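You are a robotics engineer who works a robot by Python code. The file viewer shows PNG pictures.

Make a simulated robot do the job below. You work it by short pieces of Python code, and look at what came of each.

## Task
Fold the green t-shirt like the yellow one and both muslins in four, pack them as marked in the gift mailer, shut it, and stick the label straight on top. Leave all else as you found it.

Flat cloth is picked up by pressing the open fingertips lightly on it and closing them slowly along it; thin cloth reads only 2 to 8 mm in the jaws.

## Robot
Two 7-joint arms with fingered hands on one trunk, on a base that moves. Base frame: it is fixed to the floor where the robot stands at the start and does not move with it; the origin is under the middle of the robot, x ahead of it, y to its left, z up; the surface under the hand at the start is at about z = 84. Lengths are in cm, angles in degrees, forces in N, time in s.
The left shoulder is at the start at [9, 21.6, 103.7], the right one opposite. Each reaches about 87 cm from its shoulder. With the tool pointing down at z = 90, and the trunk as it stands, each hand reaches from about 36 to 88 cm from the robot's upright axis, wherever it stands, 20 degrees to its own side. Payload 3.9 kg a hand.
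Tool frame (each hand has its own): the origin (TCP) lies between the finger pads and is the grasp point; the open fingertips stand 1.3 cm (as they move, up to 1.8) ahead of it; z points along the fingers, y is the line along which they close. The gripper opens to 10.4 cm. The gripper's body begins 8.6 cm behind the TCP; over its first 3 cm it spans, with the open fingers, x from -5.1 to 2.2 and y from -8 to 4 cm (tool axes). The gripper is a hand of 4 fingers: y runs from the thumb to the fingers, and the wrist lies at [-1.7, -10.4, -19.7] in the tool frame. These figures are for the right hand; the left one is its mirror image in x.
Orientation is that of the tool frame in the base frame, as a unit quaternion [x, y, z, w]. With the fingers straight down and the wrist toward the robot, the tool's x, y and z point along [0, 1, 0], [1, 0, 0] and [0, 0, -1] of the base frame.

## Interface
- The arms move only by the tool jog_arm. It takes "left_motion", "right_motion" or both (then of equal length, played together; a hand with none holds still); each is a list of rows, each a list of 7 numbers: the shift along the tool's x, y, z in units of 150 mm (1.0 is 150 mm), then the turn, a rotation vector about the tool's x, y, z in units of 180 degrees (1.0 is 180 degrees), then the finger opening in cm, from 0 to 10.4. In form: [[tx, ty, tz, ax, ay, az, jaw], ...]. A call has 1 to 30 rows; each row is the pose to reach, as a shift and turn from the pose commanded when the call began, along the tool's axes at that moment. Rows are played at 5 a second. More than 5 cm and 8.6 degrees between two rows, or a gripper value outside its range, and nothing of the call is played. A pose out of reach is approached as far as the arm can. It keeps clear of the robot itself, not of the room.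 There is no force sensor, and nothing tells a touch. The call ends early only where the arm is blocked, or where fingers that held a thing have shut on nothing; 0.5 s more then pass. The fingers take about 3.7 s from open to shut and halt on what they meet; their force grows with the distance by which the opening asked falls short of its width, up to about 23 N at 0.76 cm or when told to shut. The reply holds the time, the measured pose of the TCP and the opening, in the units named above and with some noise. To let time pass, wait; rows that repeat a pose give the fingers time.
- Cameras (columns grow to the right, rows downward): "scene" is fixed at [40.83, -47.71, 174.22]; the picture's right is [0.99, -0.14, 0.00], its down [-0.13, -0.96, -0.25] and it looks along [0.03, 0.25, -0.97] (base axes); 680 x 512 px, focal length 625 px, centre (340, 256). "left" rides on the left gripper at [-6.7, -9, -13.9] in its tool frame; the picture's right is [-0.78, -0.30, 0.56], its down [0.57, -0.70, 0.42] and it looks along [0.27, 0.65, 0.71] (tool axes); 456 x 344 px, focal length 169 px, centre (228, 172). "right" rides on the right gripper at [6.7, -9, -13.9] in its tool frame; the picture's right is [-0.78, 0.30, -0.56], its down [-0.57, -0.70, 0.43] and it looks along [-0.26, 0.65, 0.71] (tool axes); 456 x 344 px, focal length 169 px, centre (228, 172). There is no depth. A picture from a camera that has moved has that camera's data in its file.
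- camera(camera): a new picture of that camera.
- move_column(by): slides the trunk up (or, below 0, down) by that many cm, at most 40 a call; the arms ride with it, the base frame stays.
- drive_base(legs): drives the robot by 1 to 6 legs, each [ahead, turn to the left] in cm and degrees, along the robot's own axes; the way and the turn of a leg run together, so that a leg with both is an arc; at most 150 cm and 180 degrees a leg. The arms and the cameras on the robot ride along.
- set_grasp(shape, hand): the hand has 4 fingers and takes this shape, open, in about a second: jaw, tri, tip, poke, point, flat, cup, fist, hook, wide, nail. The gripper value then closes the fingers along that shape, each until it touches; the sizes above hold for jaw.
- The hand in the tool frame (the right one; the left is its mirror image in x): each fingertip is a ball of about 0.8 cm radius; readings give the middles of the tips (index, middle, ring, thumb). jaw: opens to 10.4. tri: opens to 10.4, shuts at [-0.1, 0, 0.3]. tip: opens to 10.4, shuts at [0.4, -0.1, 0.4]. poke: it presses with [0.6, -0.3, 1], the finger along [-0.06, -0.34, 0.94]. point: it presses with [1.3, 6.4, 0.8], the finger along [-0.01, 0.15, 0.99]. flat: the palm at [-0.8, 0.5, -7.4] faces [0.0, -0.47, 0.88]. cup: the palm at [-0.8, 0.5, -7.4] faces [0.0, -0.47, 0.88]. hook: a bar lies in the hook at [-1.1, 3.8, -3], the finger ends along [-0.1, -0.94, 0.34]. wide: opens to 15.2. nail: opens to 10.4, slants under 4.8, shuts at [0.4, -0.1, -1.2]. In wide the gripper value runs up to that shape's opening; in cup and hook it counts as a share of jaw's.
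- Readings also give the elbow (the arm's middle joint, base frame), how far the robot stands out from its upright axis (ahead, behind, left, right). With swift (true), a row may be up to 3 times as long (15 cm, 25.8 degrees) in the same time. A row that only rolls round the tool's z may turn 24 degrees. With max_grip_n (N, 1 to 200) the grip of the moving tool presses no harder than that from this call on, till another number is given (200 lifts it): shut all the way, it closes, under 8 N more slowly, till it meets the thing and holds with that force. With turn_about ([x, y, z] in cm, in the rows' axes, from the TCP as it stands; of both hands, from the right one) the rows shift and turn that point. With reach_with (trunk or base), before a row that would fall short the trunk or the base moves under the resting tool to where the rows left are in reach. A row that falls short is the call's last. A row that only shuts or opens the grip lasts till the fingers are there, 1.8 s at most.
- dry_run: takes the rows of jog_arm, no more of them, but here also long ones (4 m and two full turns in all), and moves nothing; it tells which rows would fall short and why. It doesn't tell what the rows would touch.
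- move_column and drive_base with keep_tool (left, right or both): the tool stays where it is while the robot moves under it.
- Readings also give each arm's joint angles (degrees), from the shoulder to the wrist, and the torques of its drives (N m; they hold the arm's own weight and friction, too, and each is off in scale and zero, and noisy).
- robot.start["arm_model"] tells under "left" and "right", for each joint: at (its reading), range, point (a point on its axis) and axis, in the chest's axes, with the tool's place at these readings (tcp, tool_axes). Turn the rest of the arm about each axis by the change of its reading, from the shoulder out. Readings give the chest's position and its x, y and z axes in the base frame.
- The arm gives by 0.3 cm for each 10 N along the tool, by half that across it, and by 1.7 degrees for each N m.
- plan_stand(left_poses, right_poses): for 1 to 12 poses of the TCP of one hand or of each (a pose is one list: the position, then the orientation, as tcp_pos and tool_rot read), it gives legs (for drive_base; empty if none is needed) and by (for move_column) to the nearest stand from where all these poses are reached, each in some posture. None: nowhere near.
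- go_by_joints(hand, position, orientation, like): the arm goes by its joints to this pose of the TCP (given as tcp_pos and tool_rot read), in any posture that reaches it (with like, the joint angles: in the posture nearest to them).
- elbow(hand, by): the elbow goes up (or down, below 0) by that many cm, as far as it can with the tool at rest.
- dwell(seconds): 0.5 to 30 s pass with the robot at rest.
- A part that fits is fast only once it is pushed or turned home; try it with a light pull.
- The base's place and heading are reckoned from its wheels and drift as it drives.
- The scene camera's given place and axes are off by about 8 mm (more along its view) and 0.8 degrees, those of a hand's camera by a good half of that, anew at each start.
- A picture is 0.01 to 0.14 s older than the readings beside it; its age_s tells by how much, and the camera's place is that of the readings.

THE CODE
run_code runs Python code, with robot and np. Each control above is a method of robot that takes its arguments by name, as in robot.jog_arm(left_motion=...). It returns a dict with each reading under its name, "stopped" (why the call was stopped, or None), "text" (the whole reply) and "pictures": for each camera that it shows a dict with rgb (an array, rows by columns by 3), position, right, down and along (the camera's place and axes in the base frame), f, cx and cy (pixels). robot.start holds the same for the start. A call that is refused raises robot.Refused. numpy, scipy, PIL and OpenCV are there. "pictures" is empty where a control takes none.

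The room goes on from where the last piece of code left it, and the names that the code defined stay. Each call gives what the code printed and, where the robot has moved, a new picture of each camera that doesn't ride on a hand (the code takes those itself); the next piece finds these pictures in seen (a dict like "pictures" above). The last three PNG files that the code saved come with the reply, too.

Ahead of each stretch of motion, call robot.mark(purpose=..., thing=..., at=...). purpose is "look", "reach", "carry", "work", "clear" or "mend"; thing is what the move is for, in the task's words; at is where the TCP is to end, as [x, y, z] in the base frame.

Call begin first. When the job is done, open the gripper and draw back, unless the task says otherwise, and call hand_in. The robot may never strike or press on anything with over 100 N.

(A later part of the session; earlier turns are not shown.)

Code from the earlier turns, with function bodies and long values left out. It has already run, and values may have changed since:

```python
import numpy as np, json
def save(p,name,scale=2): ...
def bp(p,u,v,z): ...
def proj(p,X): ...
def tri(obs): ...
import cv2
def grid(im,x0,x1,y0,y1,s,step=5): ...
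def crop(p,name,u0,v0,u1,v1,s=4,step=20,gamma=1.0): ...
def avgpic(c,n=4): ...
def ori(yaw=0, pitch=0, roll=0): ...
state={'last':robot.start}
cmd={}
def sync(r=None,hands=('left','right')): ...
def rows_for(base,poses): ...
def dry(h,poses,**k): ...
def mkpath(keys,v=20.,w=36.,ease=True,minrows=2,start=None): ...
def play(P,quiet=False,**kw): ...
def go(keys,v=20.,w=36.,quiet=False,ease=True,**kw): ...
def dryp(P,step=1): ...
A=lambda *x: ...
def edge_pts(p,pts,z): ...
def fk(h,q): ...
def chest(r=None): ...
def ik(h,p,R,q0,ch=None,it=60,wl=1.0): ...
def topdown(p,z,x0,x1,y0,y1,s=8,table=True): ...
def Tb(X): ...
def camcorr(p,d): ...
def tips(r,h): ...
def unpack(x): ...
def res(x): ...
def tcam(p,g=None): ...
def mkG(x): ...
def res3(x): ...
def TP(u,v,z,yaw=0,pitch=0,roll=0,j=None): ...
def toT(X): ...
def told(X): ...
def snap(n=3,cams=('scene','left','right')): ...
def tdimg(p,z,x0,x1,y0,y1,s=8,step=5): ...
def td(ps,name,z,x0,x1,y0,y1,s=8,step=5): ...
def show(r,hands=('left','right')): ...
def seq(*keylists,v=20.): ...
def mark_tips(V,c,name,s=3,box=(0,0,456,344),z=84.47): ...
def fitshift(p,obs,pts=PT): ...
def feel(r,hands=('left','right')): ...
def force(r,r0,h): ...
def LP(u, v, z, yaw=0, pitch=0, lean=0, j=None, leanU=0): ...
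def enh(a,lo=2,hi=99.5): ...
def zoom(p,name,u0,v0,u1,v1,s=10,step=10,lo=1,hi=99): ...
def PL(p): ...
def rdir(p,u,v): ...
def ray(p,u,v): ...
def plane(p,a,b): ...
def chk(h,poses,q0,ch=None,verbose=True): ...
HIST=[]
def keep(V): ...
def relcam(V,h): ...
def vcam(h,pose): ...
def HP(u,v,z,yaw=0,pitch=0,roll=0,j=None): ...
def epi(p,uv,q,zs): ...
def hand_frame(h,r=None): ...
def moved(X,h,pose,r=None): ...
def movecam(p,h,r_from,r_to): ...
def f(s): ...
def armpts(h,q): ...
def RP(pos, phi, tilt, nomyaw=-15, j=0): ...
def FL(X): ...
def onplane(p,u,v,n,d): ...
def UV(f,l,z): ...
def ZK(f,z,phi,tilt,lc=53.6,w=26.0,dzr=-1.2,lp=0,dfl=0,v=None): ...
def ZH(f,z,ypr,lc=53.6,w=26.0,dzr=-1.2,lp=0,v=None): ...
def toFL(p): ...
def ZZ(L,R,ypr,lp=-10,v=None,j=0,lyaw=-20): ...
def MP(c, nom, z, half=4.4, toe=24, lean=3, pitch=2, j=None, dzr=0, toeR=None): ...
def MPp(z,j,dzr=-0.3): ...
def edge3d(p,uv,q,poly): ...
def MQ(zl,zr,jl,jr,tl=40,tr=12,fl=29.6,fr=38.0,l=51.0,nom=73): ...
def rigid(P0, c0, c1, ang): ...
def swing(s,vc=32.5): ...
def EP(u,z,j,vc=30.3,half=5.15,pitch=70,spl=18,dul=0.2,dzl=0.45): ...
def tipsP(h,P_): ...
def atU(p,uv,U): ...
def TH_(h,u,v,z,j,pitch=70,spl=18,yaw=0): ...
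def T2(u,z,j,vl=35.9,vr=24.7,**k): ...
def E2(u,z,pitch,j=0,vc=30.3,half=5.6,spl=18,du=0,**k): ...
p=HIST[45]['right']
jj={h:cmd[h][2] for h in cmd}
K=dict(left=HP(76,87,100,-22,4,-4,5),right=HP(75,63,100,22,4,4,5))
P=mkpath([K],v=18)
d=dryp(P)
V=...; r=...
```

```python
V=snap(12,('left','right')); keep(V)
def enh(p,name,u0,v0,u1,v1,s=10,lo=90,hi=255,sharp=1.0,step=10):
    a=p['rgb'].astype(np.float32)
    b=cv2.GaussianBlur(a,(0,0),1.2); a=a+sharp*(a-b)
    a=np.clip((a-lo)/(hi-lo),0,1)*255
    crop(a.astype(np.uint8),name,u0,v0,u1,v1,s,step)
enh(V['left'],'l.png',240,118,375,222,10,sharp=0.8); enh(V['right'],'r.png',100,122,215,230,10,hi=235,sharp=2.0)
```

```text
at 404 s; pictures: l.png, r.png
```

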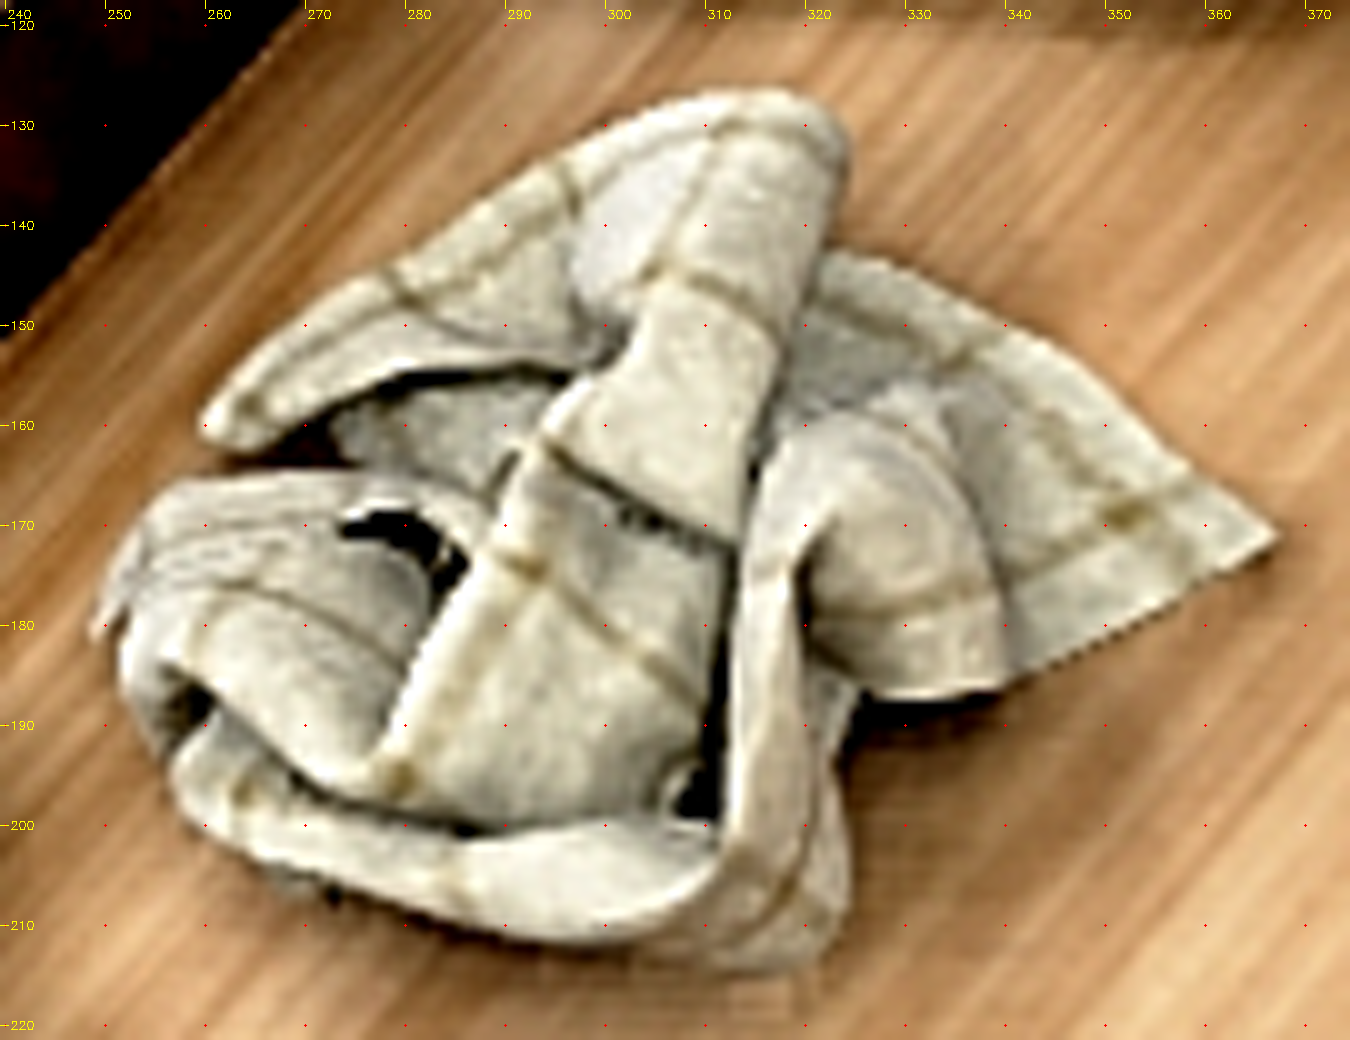

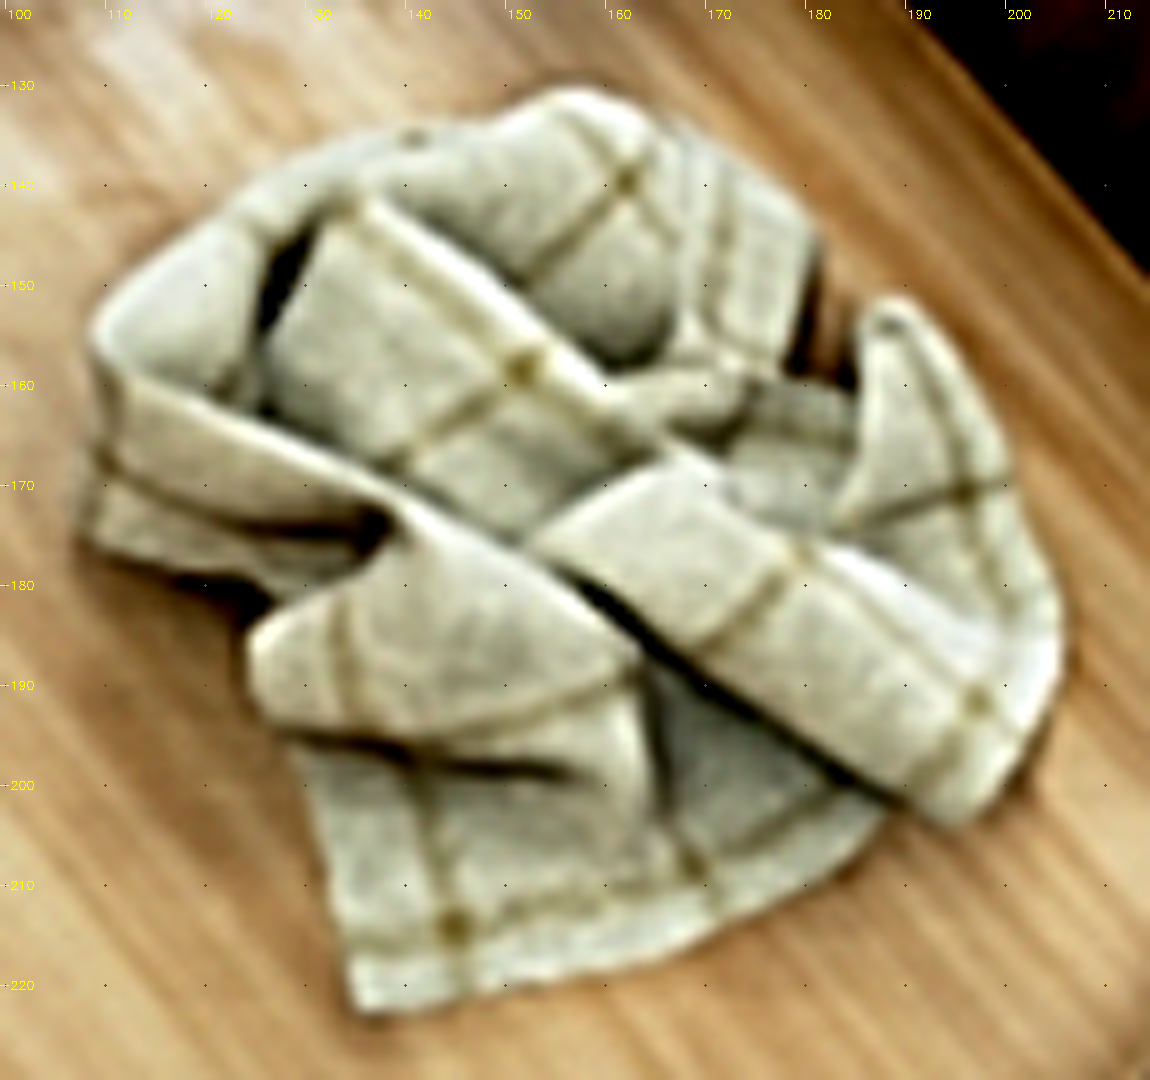

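```python
L,Rr=V['left'],V['right']
pts={'A':((367,171),(135,222)),'c1':((352,169),(145,214)),'c2':((336,153),(169,208.5)),'c4':((313,130),(197,192)),'c5':((296.5,137),(201,181)),'c6':((280,147),(196,171)),'c7':((264,158),(188,154)),'Dtip':((259.5,160),(188,151.5)),'m1':((292,174),(152,158)),'m2':((279.5,195),(134,142)),'m3':((305,144.5),(179,177))}
X={}
for k,(a,b) in pts.items():
    X[k]=tri([(L,*a),(Rr,*b)]) if False else None
def tri2(pa,a,pb,b):
    o1,d1=ray(pa,*a); o2,d2=ray(pb,*b); d1=d1/np.linalg.norm(d1); d2=d2/np.linalg.norm(d2)
    t=np.linalg.lstsq(np.c_[d1,-d2],o2-o1,rcond=None)[0]; P1=o1+t[0]*d1; P2=o2+t[1]*d2
    return (P1+P2)/2,P1-P2
for k,(a,b) in pts.items():
    X[k],e=tri2(L,a,Rr,b); print(k,X[k].round(2),e.round(2))
for a,b in [('A','c1'),('c1','c2'),('c2','c4'),('c4','c5'),('c5','c6'),('c6','c7'),('c7','Dtip'),('m1','m2')]: print(a,b,np.linalg.norm(X[a]-X[b]).round(2))
p=HIST[45]['right']; print('nadir',proj(p,p['position']-A(0,0,100)))
crop(p,'a.png',0,90,120,200,8,step=10); crop(HIST[46]['left'],'b.png',0,220,456,344,3,step=20)
```

```text
A [71.16 69.82 85.12] [ 0.64 -0.02  0.17]
c1 [73.14 70.1  84.56] [ 0.6  -0.02  0.2 ]
c2 [76.65 68.51 84.88] [ 0.61 -0.01  0.28]
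c4 [81.11 67.58 88.18] [ 0.6  -0.01  0.41]
c5 [84.23 69.02 86.78] [ 0.21 -0.01  0.16]
c6 [86.53 71.74 85.28] [0.71 0.   0.57]
c7 [87.37 75.8  85.92] [0.68 0.   0.58]
Dtip [88.31 76.54 85.46] [0.74 0.01 0.65]
m1 [78.4  76.89 88.48] [ 0.69 -0.01  0.4 ]
m2 [77.82 80.95 88.28] [ 0.66 -0.01  0.36]
m3 [79.68 71.43 89.17] [ 0.73 -0.    0.48]
A c1 2.07
c1 c2 3.87
c2 c4 5.62
c4 c5 3.71
c5 c6 3.86
c6 c7 4.2
c7 Dtip 1.27
m1 m2 4.11
nadir [ 99.24 280.24]
at 404 s; pictures: a.png, b.png
```

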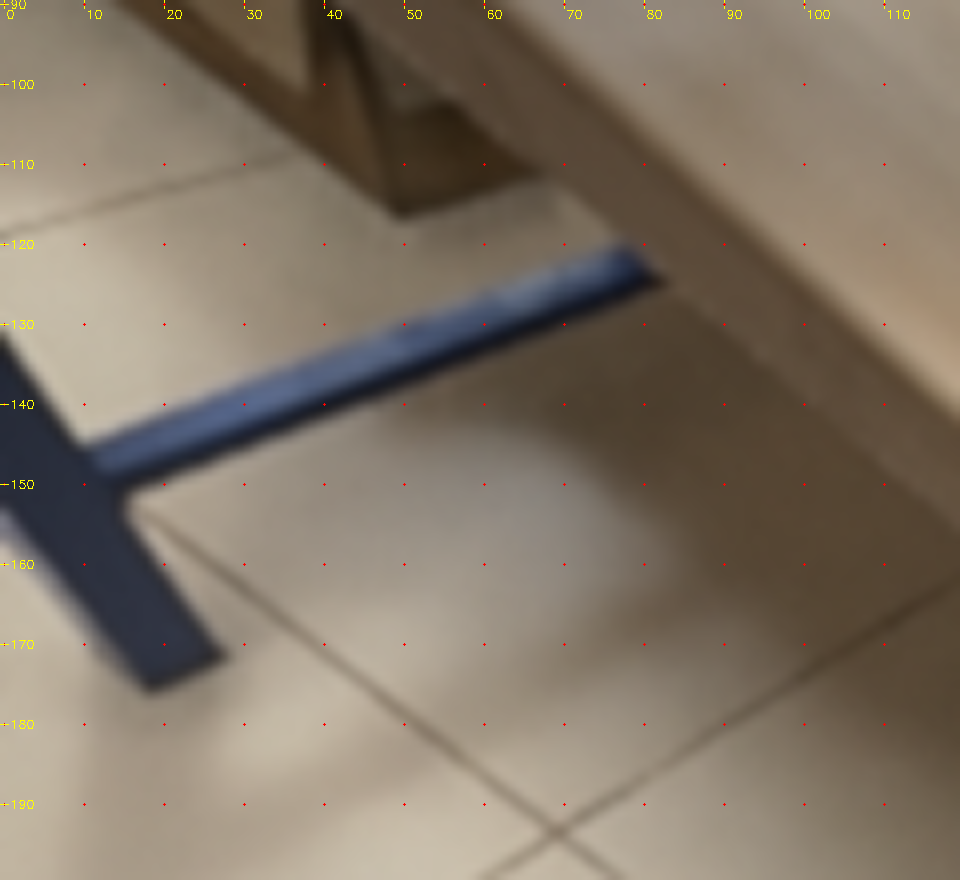

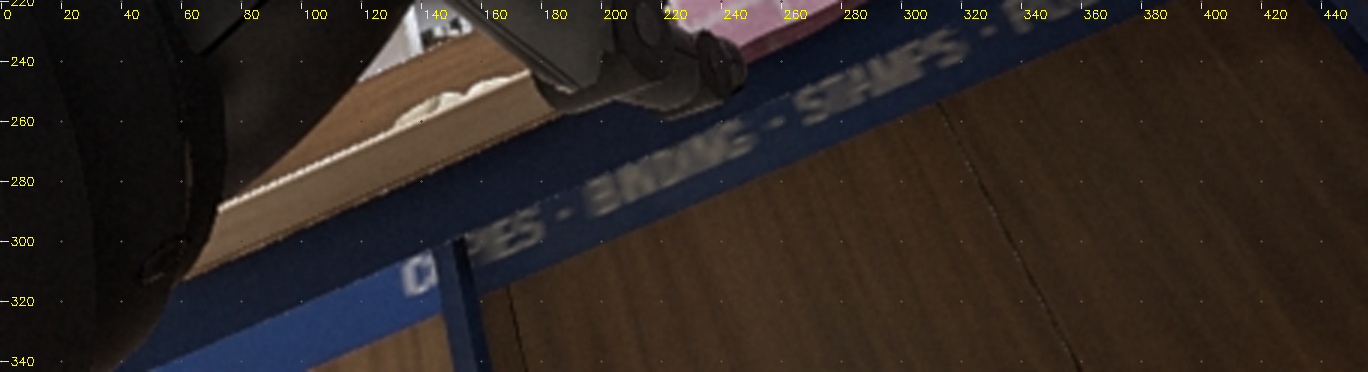

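```python
K=dict(right=HP(73.3,69.3,98.5,-2,1,2,1.9))
P=mkpath([K],v=16); d=dryp(P); print(d.split('\n')[0])
def column(by,**k):
    jj={h:cmd[h][2] for h in cmd}
    r=robot.move_column(by=by,**k); state['last']=r; sync(r)
    for h in cmd: cmd[h]=(cmd[h][0],cmd[h][1],jj[h])
    return r
def drive(legs,**k):
    jj={h:cmd[h][2] for h in cmd}
    r=robot.drive_base(legs=legs,**k); state['last']=r; sync(r)
    for h in cmd: cmd[h]=(cmd[h][0],cmd[h][1],jj[h])
    print('heading',r['robot x, y, heading'][2]+19.35,'stopped',r['stopped']); return r
if d.startswith('every'):
    robot.mark(purpose='reach',thing='beige muslin',at=told([73.3,69.3,84.6]))
    r=play(P,quiet=True); r=column(-9); show(r)
    V=snap(5); keep(V)
    mark_tips(V,'left','l.png',5,(220,80,456,280),84.3); mark_tips(V,'right','r.png',5,(100,100,340,320),84.0)
    td([V['left'],V['right']],'t.png',84.5,64,94,61,90,24,5)
```

```text
every row is in reach
left tcp [75.91 86.95 91.12] err [0. 0. 0.] rot [0. 0. 0.] gap 4.9 elbow [ 33. 106. 114.] q [63.3, 63.0, -67.0, 83.5, 78.0, -40.7, 18.3]
right tcp [73.23 69.31 89.66] err [0. 0. 0.] rot [0. 0. 0.] gap 1.9 elbow [ 39.  41. 111.] q [76.7, 20.0, -77.2, 69.0, 44.2, -65.1, 75.3]
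t 407.6 stopped None chest [  2.54  64.61 116.04]
at 408 s; pictures: scene, l.png, r.png, t.png
```

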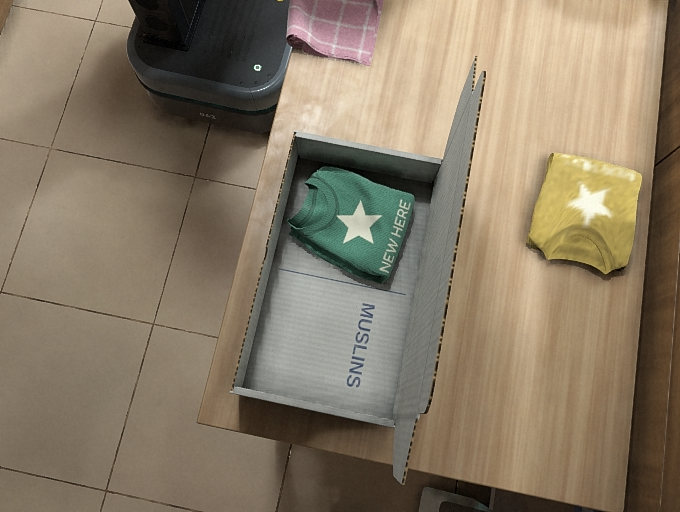

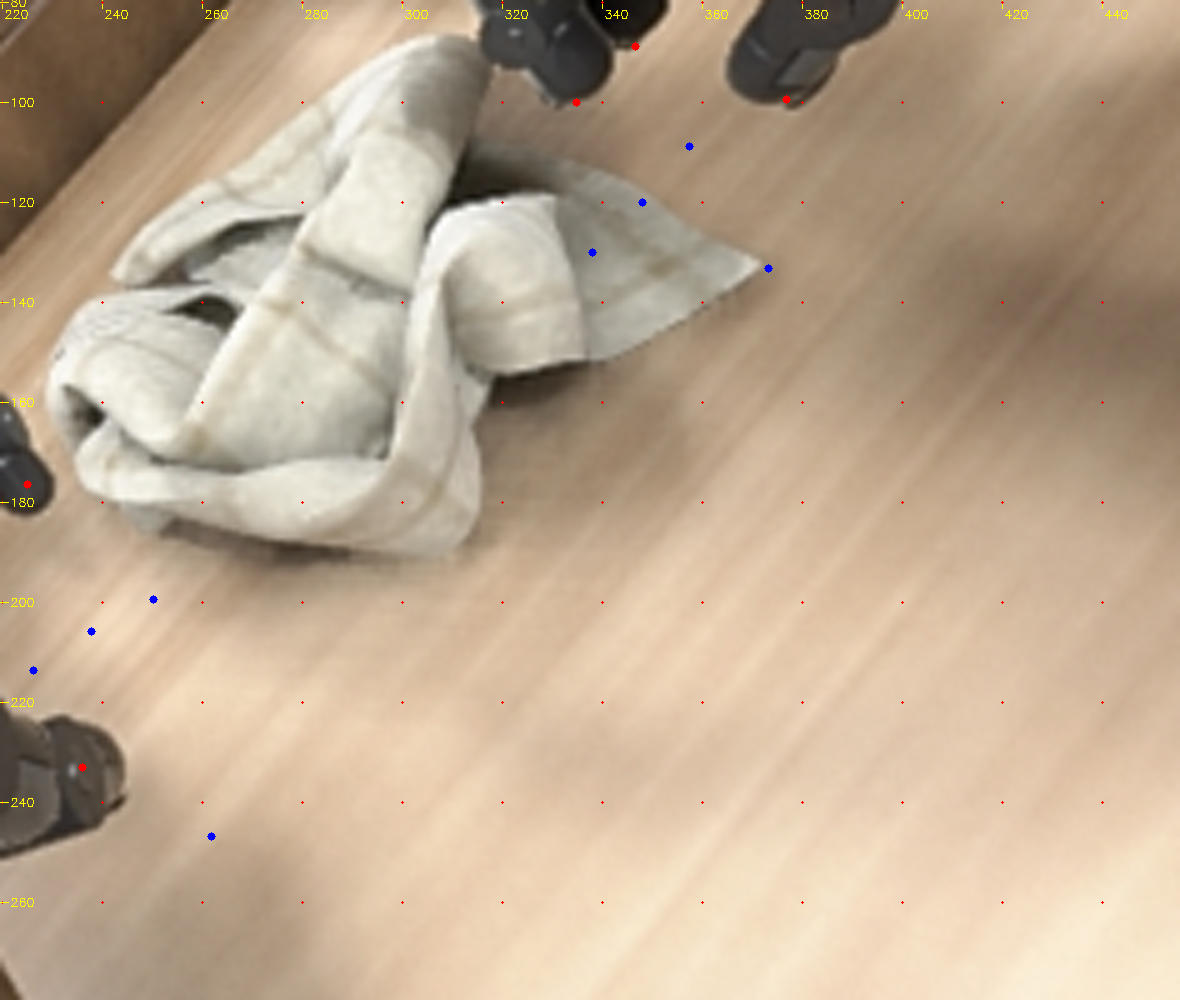

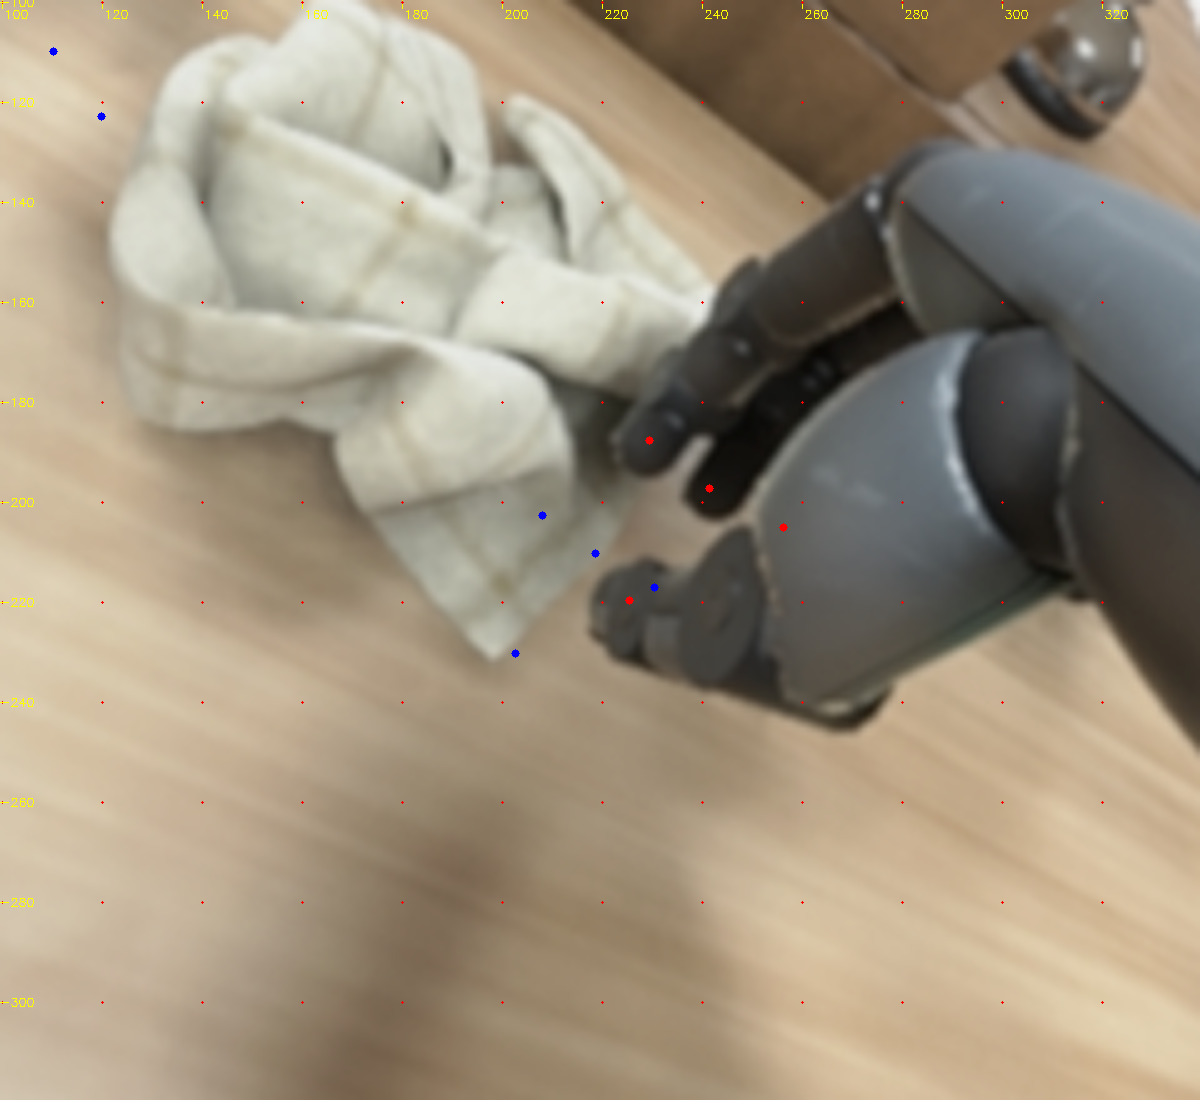

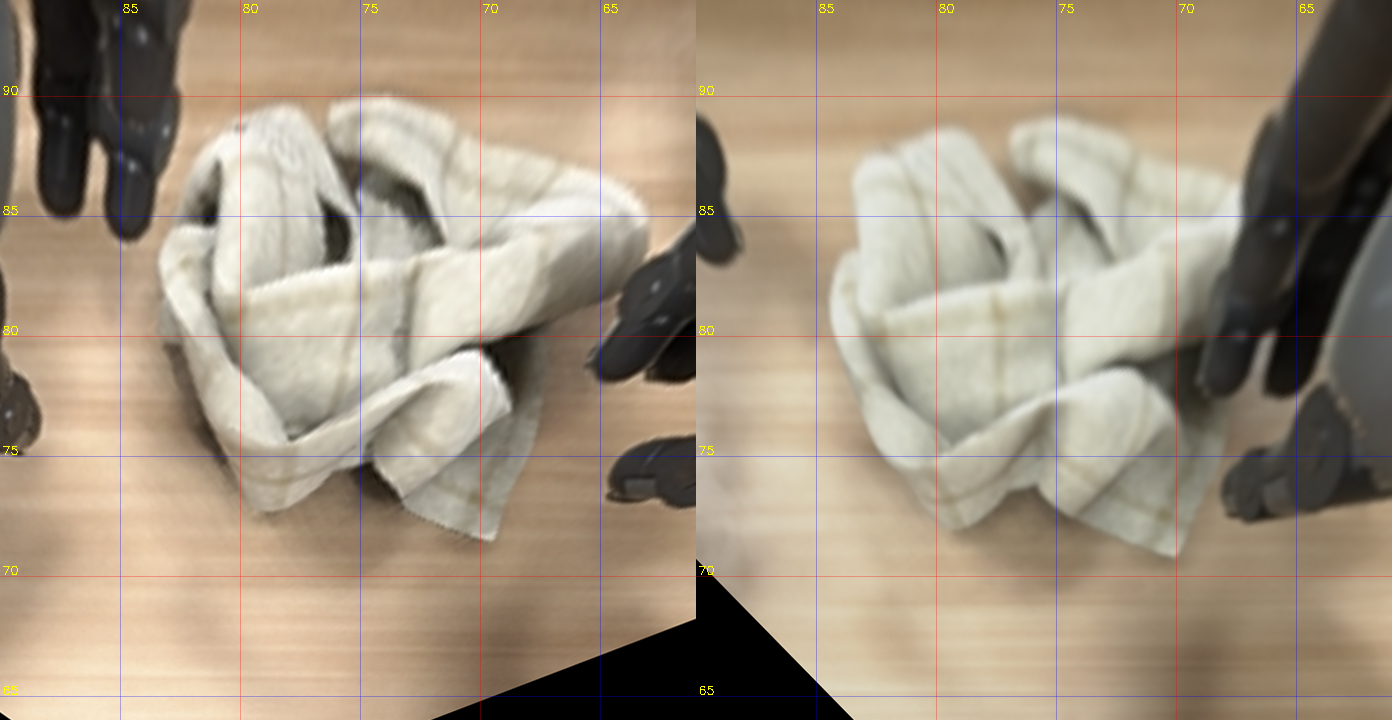

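```python
r=go([dict(right=HP(73.5,69.7,86.5,-11,1,2,1.9)),dict(right=HP(73.5,69.7,84.6,-11,1,2,1.9),v=5)],v=10,quiet=True); feel(r,['right'])
V=snap(3); keep(V)
mark_tips(V,'left','l.png',8,(290,70,420,190),84.3); mark_tips(V,'right','r.png',8,(160,150,290,270),84.0)
```

```text
right z 84.83 err 0.23 rot [ 0.   0.2 -0.1] gap 1.92 [[0.82, 1.77, 0.4], [-1.04, 1.65, 0.41], [-3.07, 1.74, 0.09], [0.01, -1.87, 0.34]] [15.75, 2.28, 5.84, 1.7, -0.73, -0.13, -0.1]
at 409 s; pictures: scene, l.png, r.png
```

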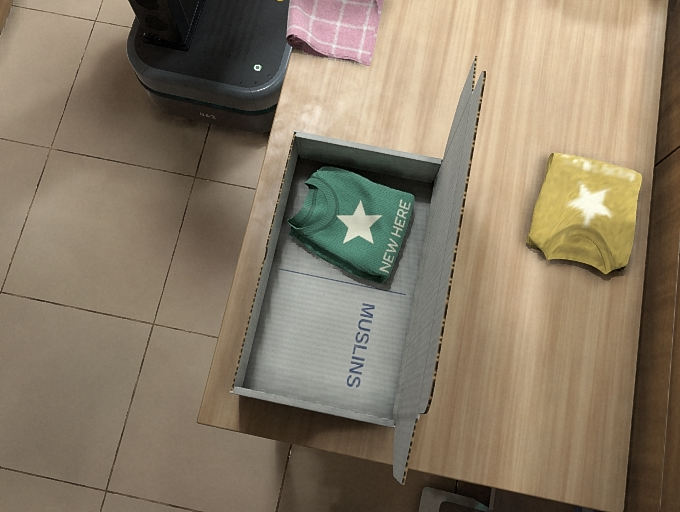

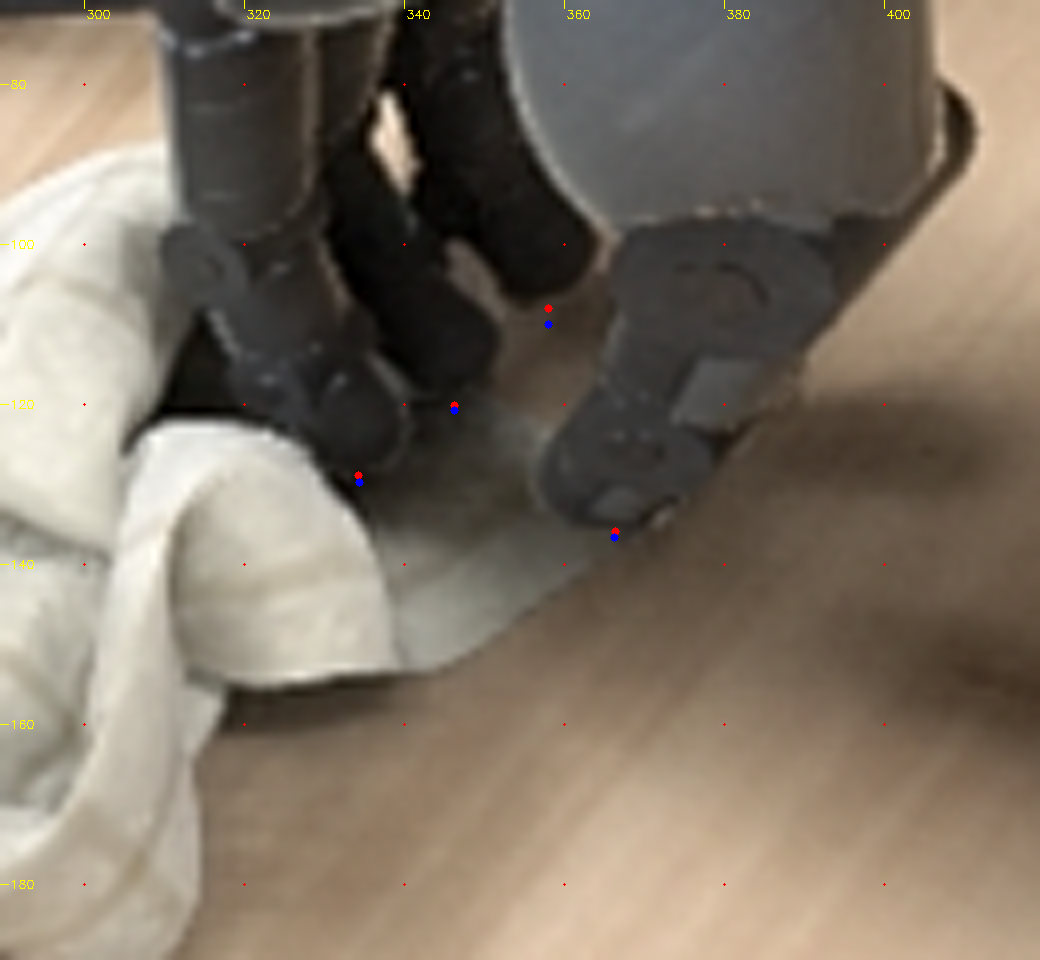

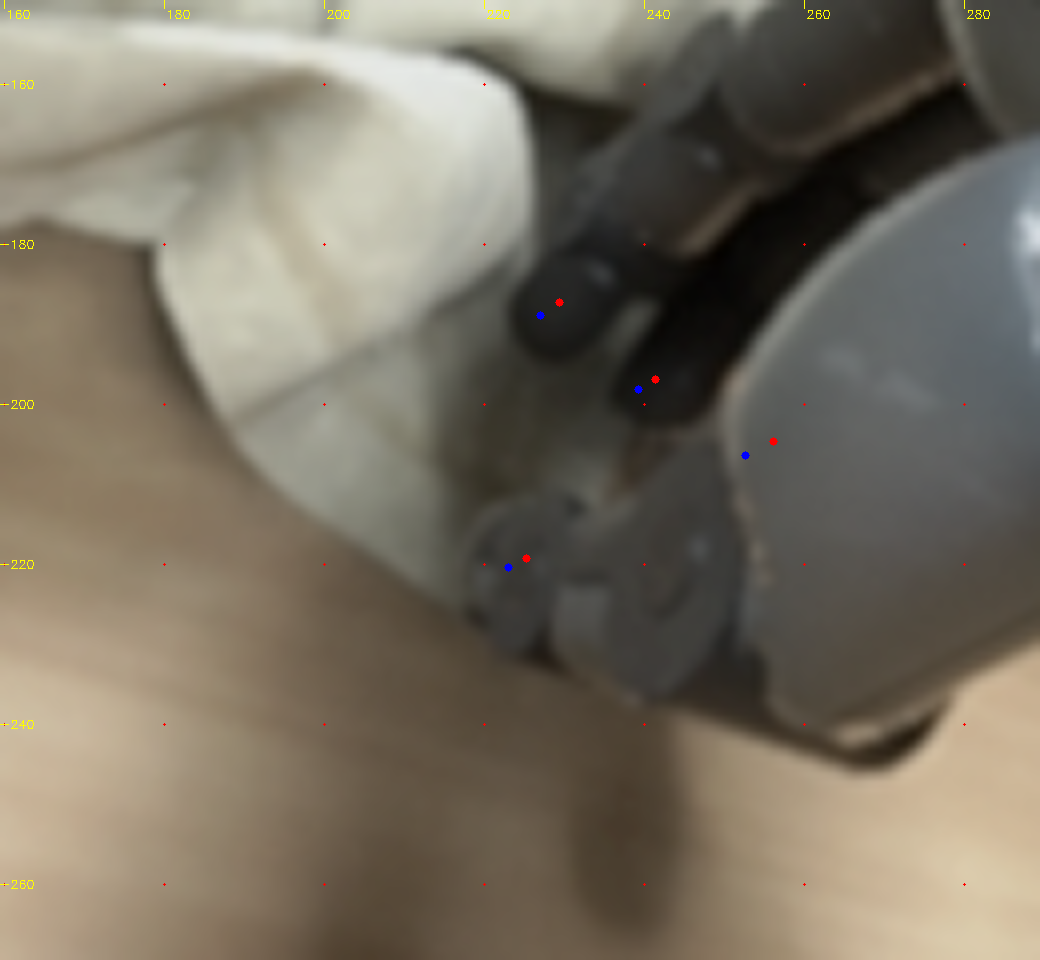

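```python
r=go([dict(right=HP(73.7,69.66,84.35,-11,1,2,2.3),t=0.3)],v=5,quiet=True); feel(r,['right'])
e=toT(r['right_tcp_pos'])[2]-84.35
if e>0.33:
    r=go([dict(right=HP(73.6,69.68,84.35,-11,1,2,0),t=1.6)],v=5,quiet=True,ease=False); feel(r,['right'])
    r=go([dict(right=HP(72.8,69.6,86.6,-11,1,2,0))],v=6,quiet=True); feel(r,['right'])
V=snap(3); keep(V)
mark_tips(V,'left','l.png',5,(220,60,456,240),84.3); mark_tips(V,'right','r.png',5,(100,100,340,300),84.0)
```

```text
right z 84.86 err 0.51 rot [ 0.1  0.3 -0.1] gap 2.14 [[0.81, 1.97, 0.37], [-1.0, 1.9, 0.41], [-3.14, 1.95, -0.04], [0.0, -2.06, 0.26]] [12.94, 1.73, 4.19, 1.59, -0.07, -0.2, -0.16]
right z 84.68 err 0.33 rot [-0.3  0.3 -0.1] gap 0.65 [[0.78, 0.96, 0.37], [-1.11, 1.0, 0.25], [-3.06, 0.63, 0.01], [-0.1, -0.31, -0.05]] [14.35, 1.88, 4.8, 1.7, -0.15, -0.27, -0.22]
right z 86.46 err -0.14 rot [ 0.1  0.1 -0.1] gap 0.29 [[0.64, 0.79, 0.27], [-1.12, 0.96, 0.37], [-2.98, 0.53, -0.01], [-0.12, -0.24, 0.04]] [19.44, 2.15, 7.76, 1.45, -1.23, -0.02, -0.14]
at 414 s; pictures: scene, l.png, r.png
```

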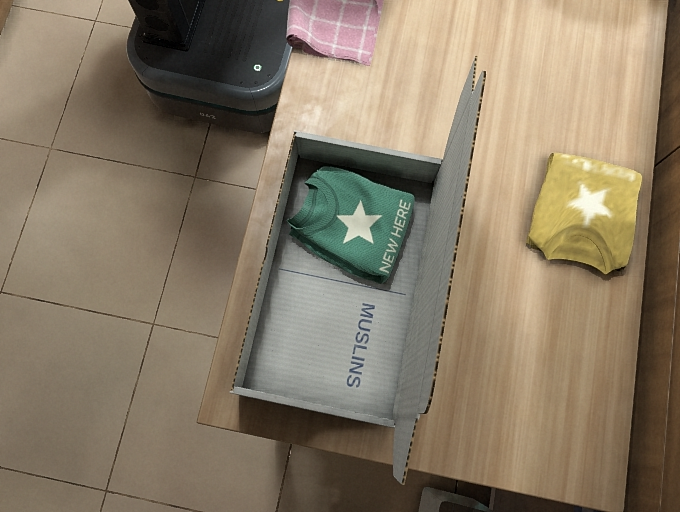

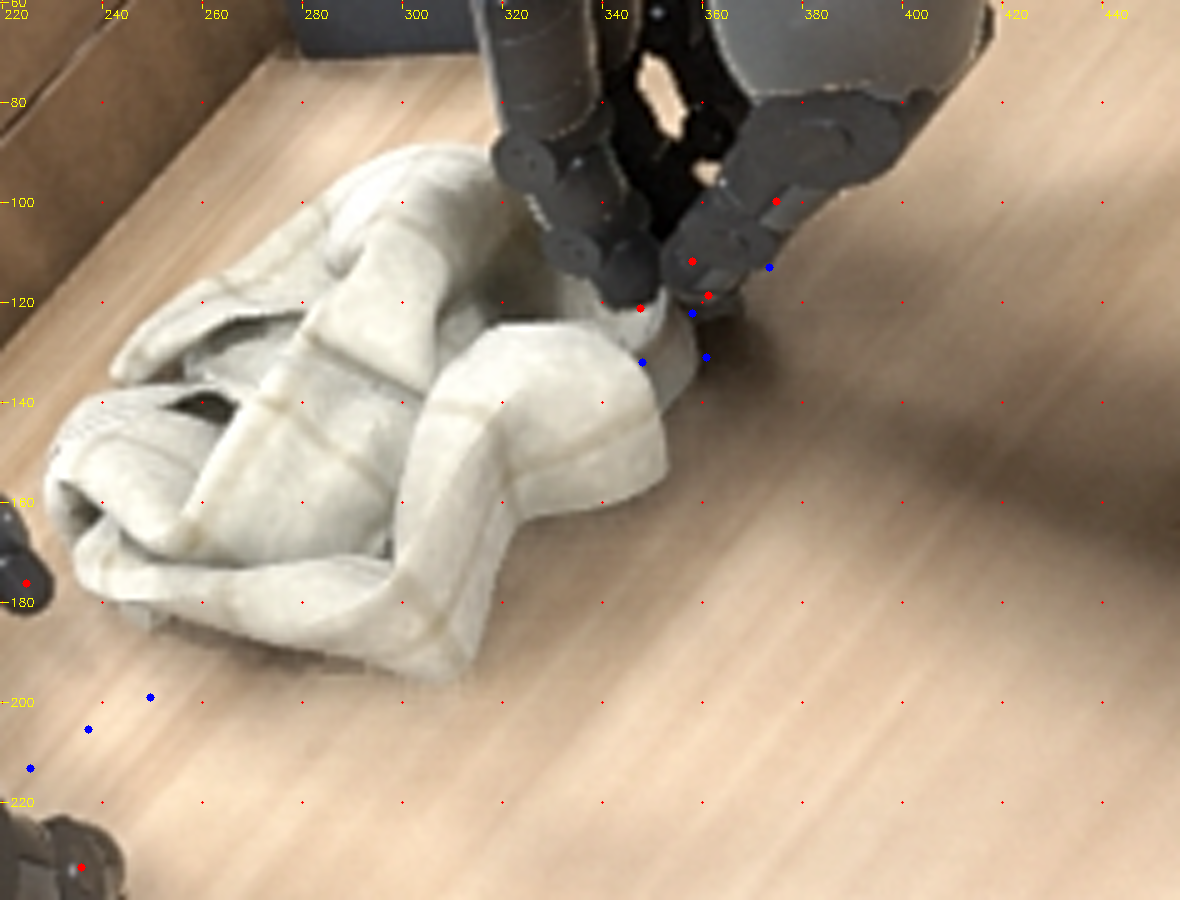

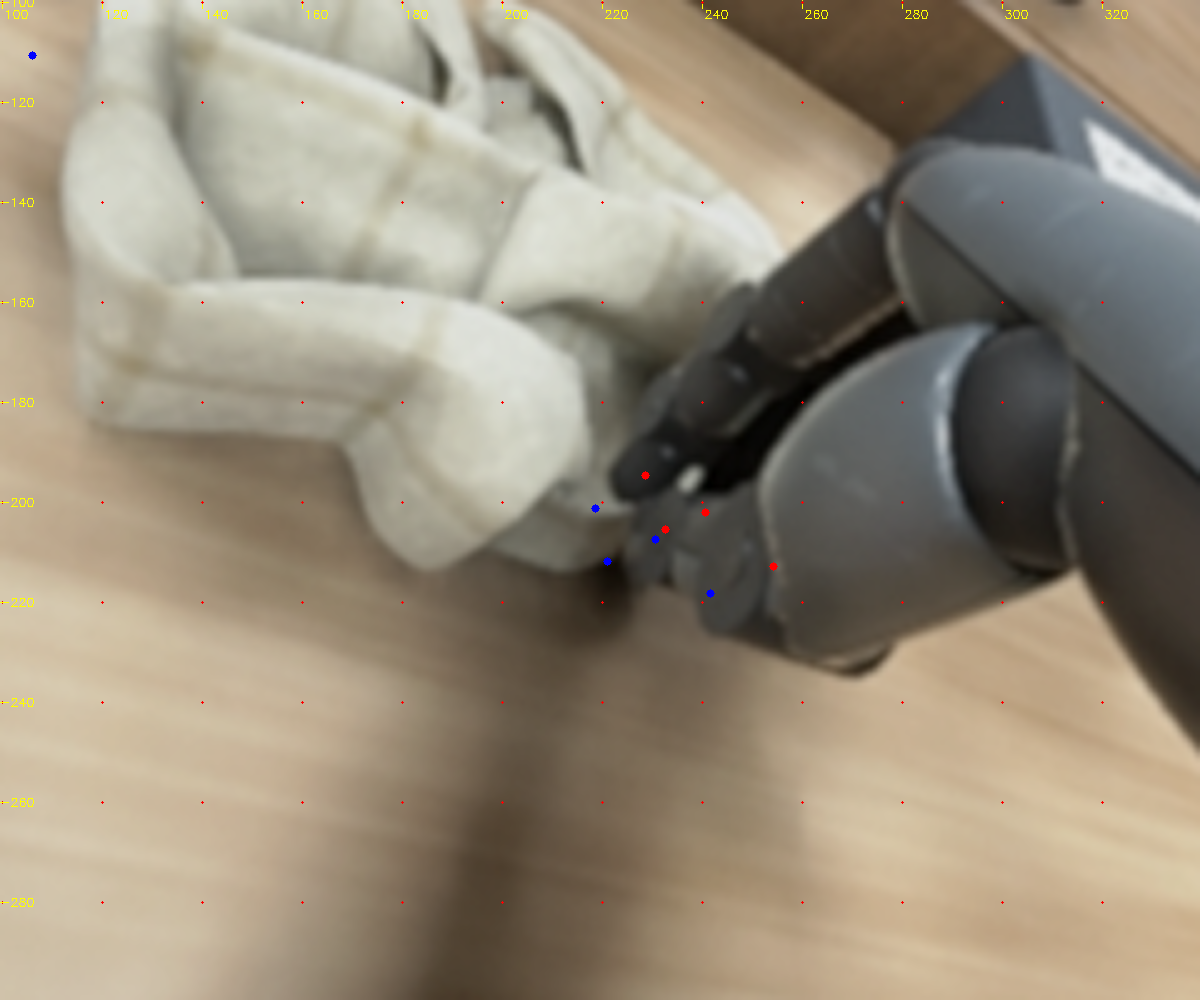

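```python
K=[dict(right=HP(55,67,87,0,3,2,0))]
P=mkpath(K,v=12); d=dryp(P); print(d.split('\n')[0])
if d.startswith('every'):
    robot.mark(purpose='work',thing='beige muslin',at=told([55,67,87]))
    r=play(P)
    V=snap(6); keep(V)
    crop(V['left'],'l.png',216,60,456,280,5,step=20); crop(V['right'],'r.png',120,40,340,260,5,step=20)
    td([V['left'],V['right']],'t.png',85.5,52,92,58,88,22,5)
```

```text
every row is in reach
right tcp [55.05 66.99 86.88] err [ 0.05 -0.01 -0.12] rot [0.1 0.1 0. ] gap 0.24 elbow [ 35.  31. 108.] q [63.5, 38.1, -81.4, 115.6, 26.3, -81.5, 95.6]
t 416.8 stopped None chest [  2.6   64.64 116.17]
at 418 s; pictures: scene, l.png, r.png, t.png
```

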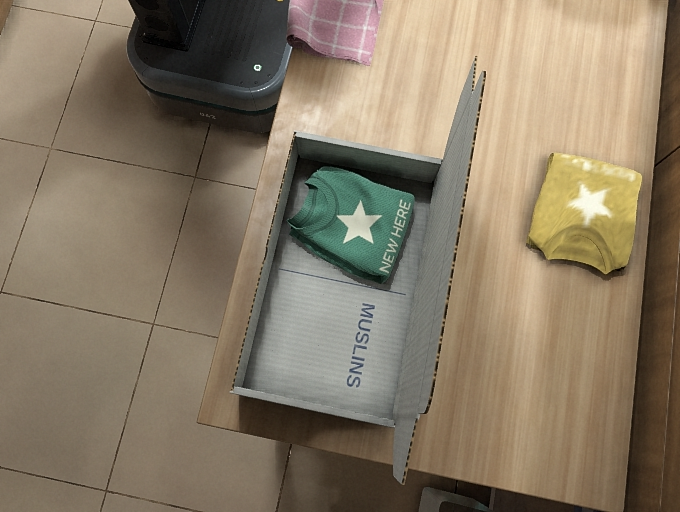

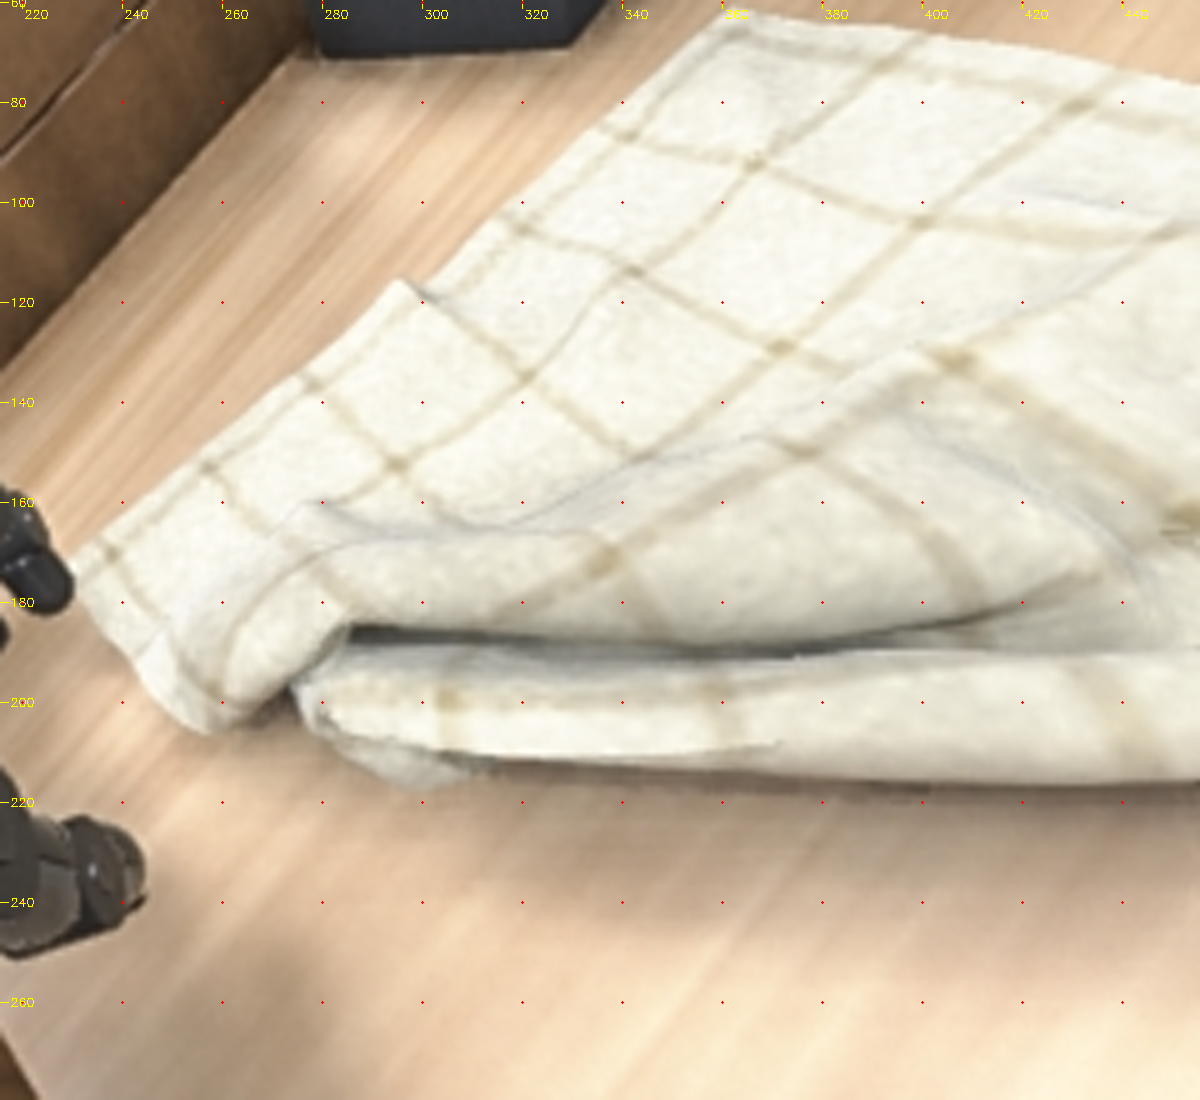

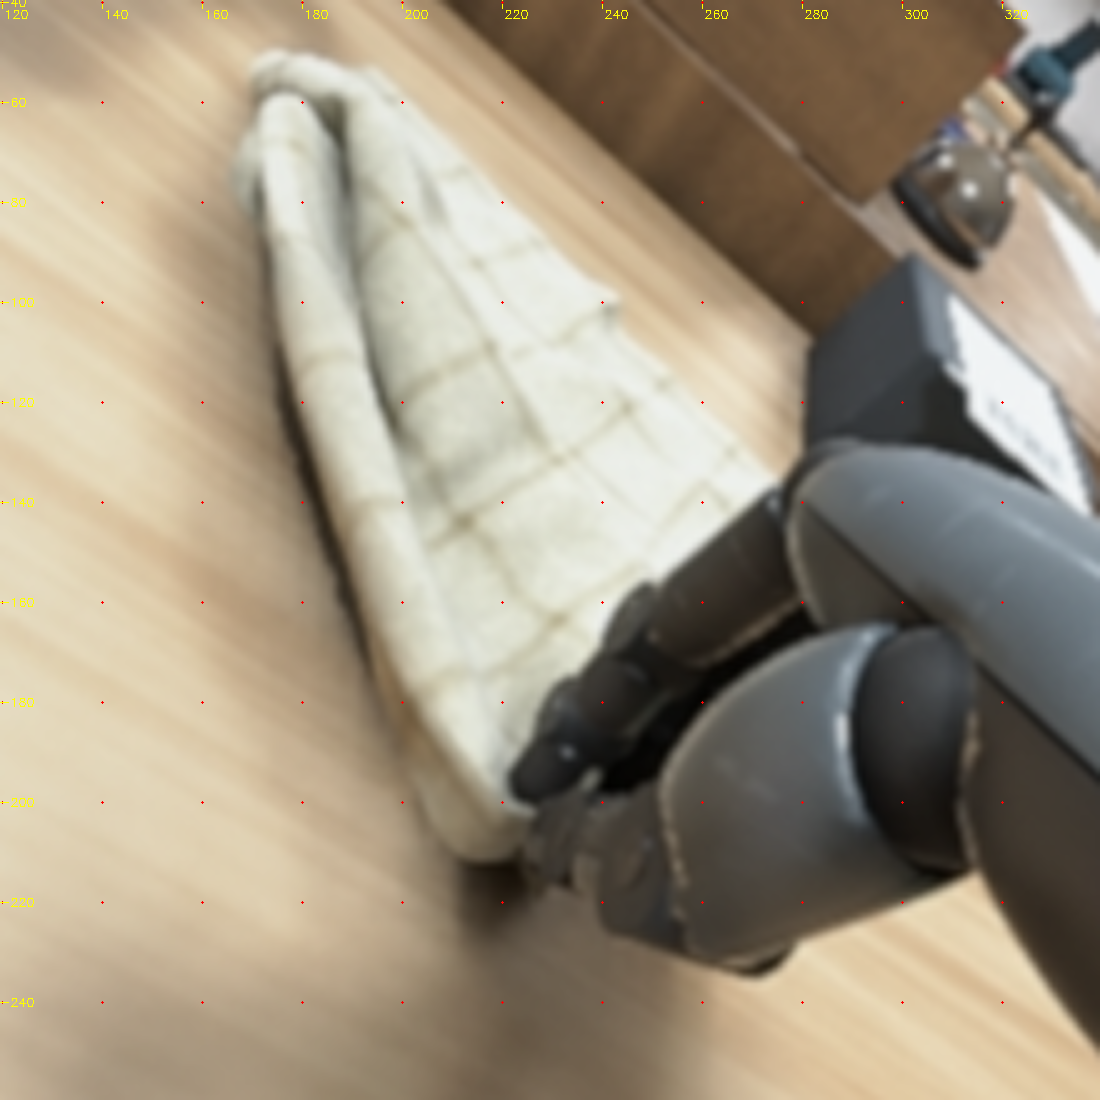

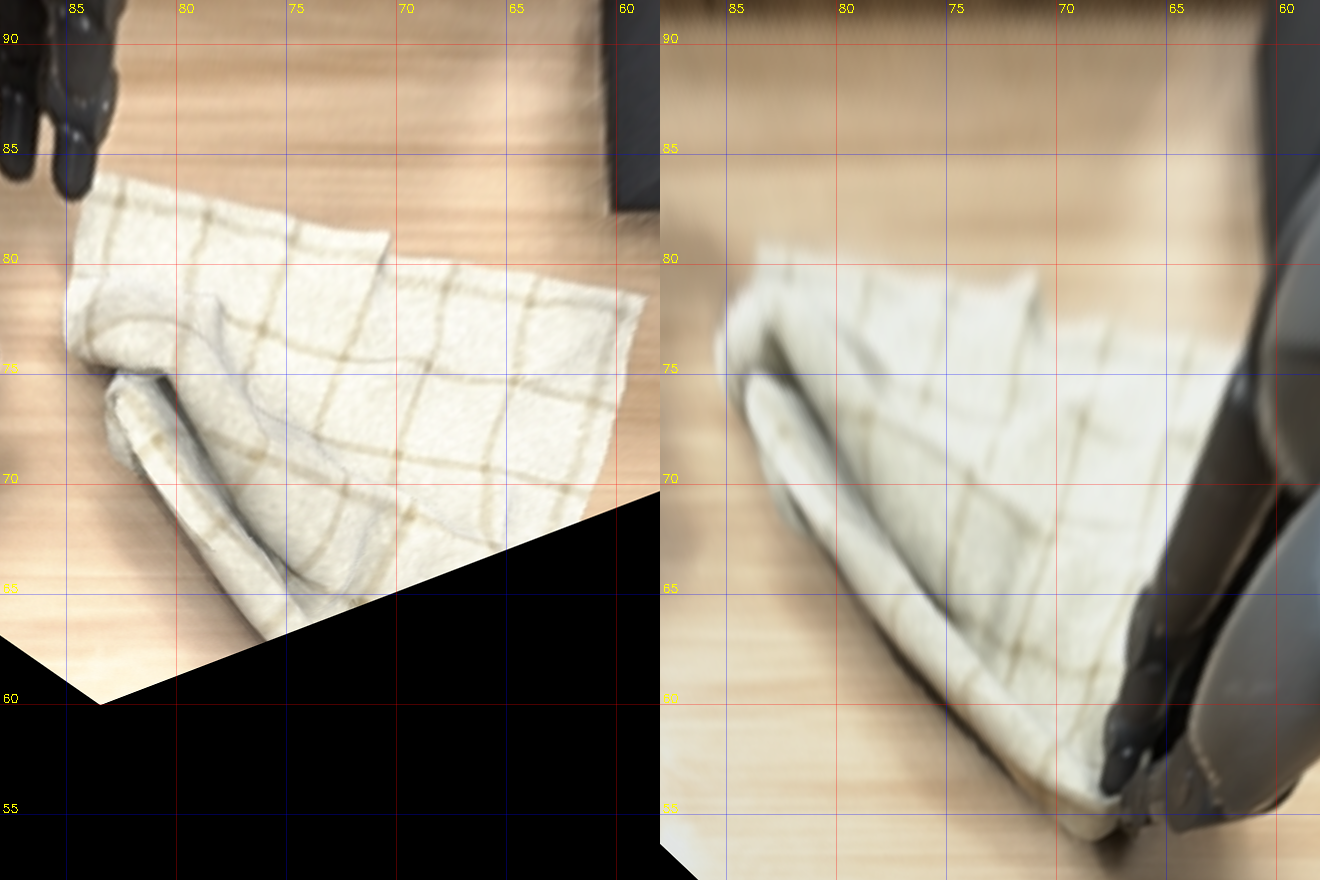

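```python
K=[dict(right=HP(49,67.5,87,8,4,2,0),left=HP(73,76,94,-38,3,-3,3.5)),dict(right=HP(43.5,68,87,15,5,2,0),left=HP(67,64.5,92.5,-55,1,-2,2.4))]
P=mkpath(K,v=16); d=dryp(P); print(d.split('\n')[0])
if d.startswith('every'):
    robot.mark(purpose='reach',thing='beige muslin',at=told([66,61,85.2]))
    r=play(P)
    V=snap(6); keep(V)
    mark_tips(V,'left','l.png',3,(0,0,456,344),84.5); crop(V['right'],'r.png',120,40,340,260,5,step=20)
    td([V['left'],V['right']],'t.png',84.6,40,80,52,88,20,5)
```

```text
every row is in reach
left tcp [66.96 64.51 92.3 ] err [-0.04  0.01 -0.2 ] rot [0.3 0.2 0. ] gap 2.28 elbow [ 38. 100. 114.] q [70.7, 48.3, -68.9, 93.3, 80.8, -49.0, 6.7]
right tcp [43.54 68.01 86.91] err [ 0.04  0.01 -0.09] rot [0.3 0.  0.2] gap 0.24 elbow [ 34.  28. 107.] q [59.8, 43.4, -88.9, 134.7, 15.1, -82.6, 94.7]
t 420.0 stopped None chest [  2.59  64.63 116.12]
at 420 s; pictures: scene, l.png, r.png, t.png
```

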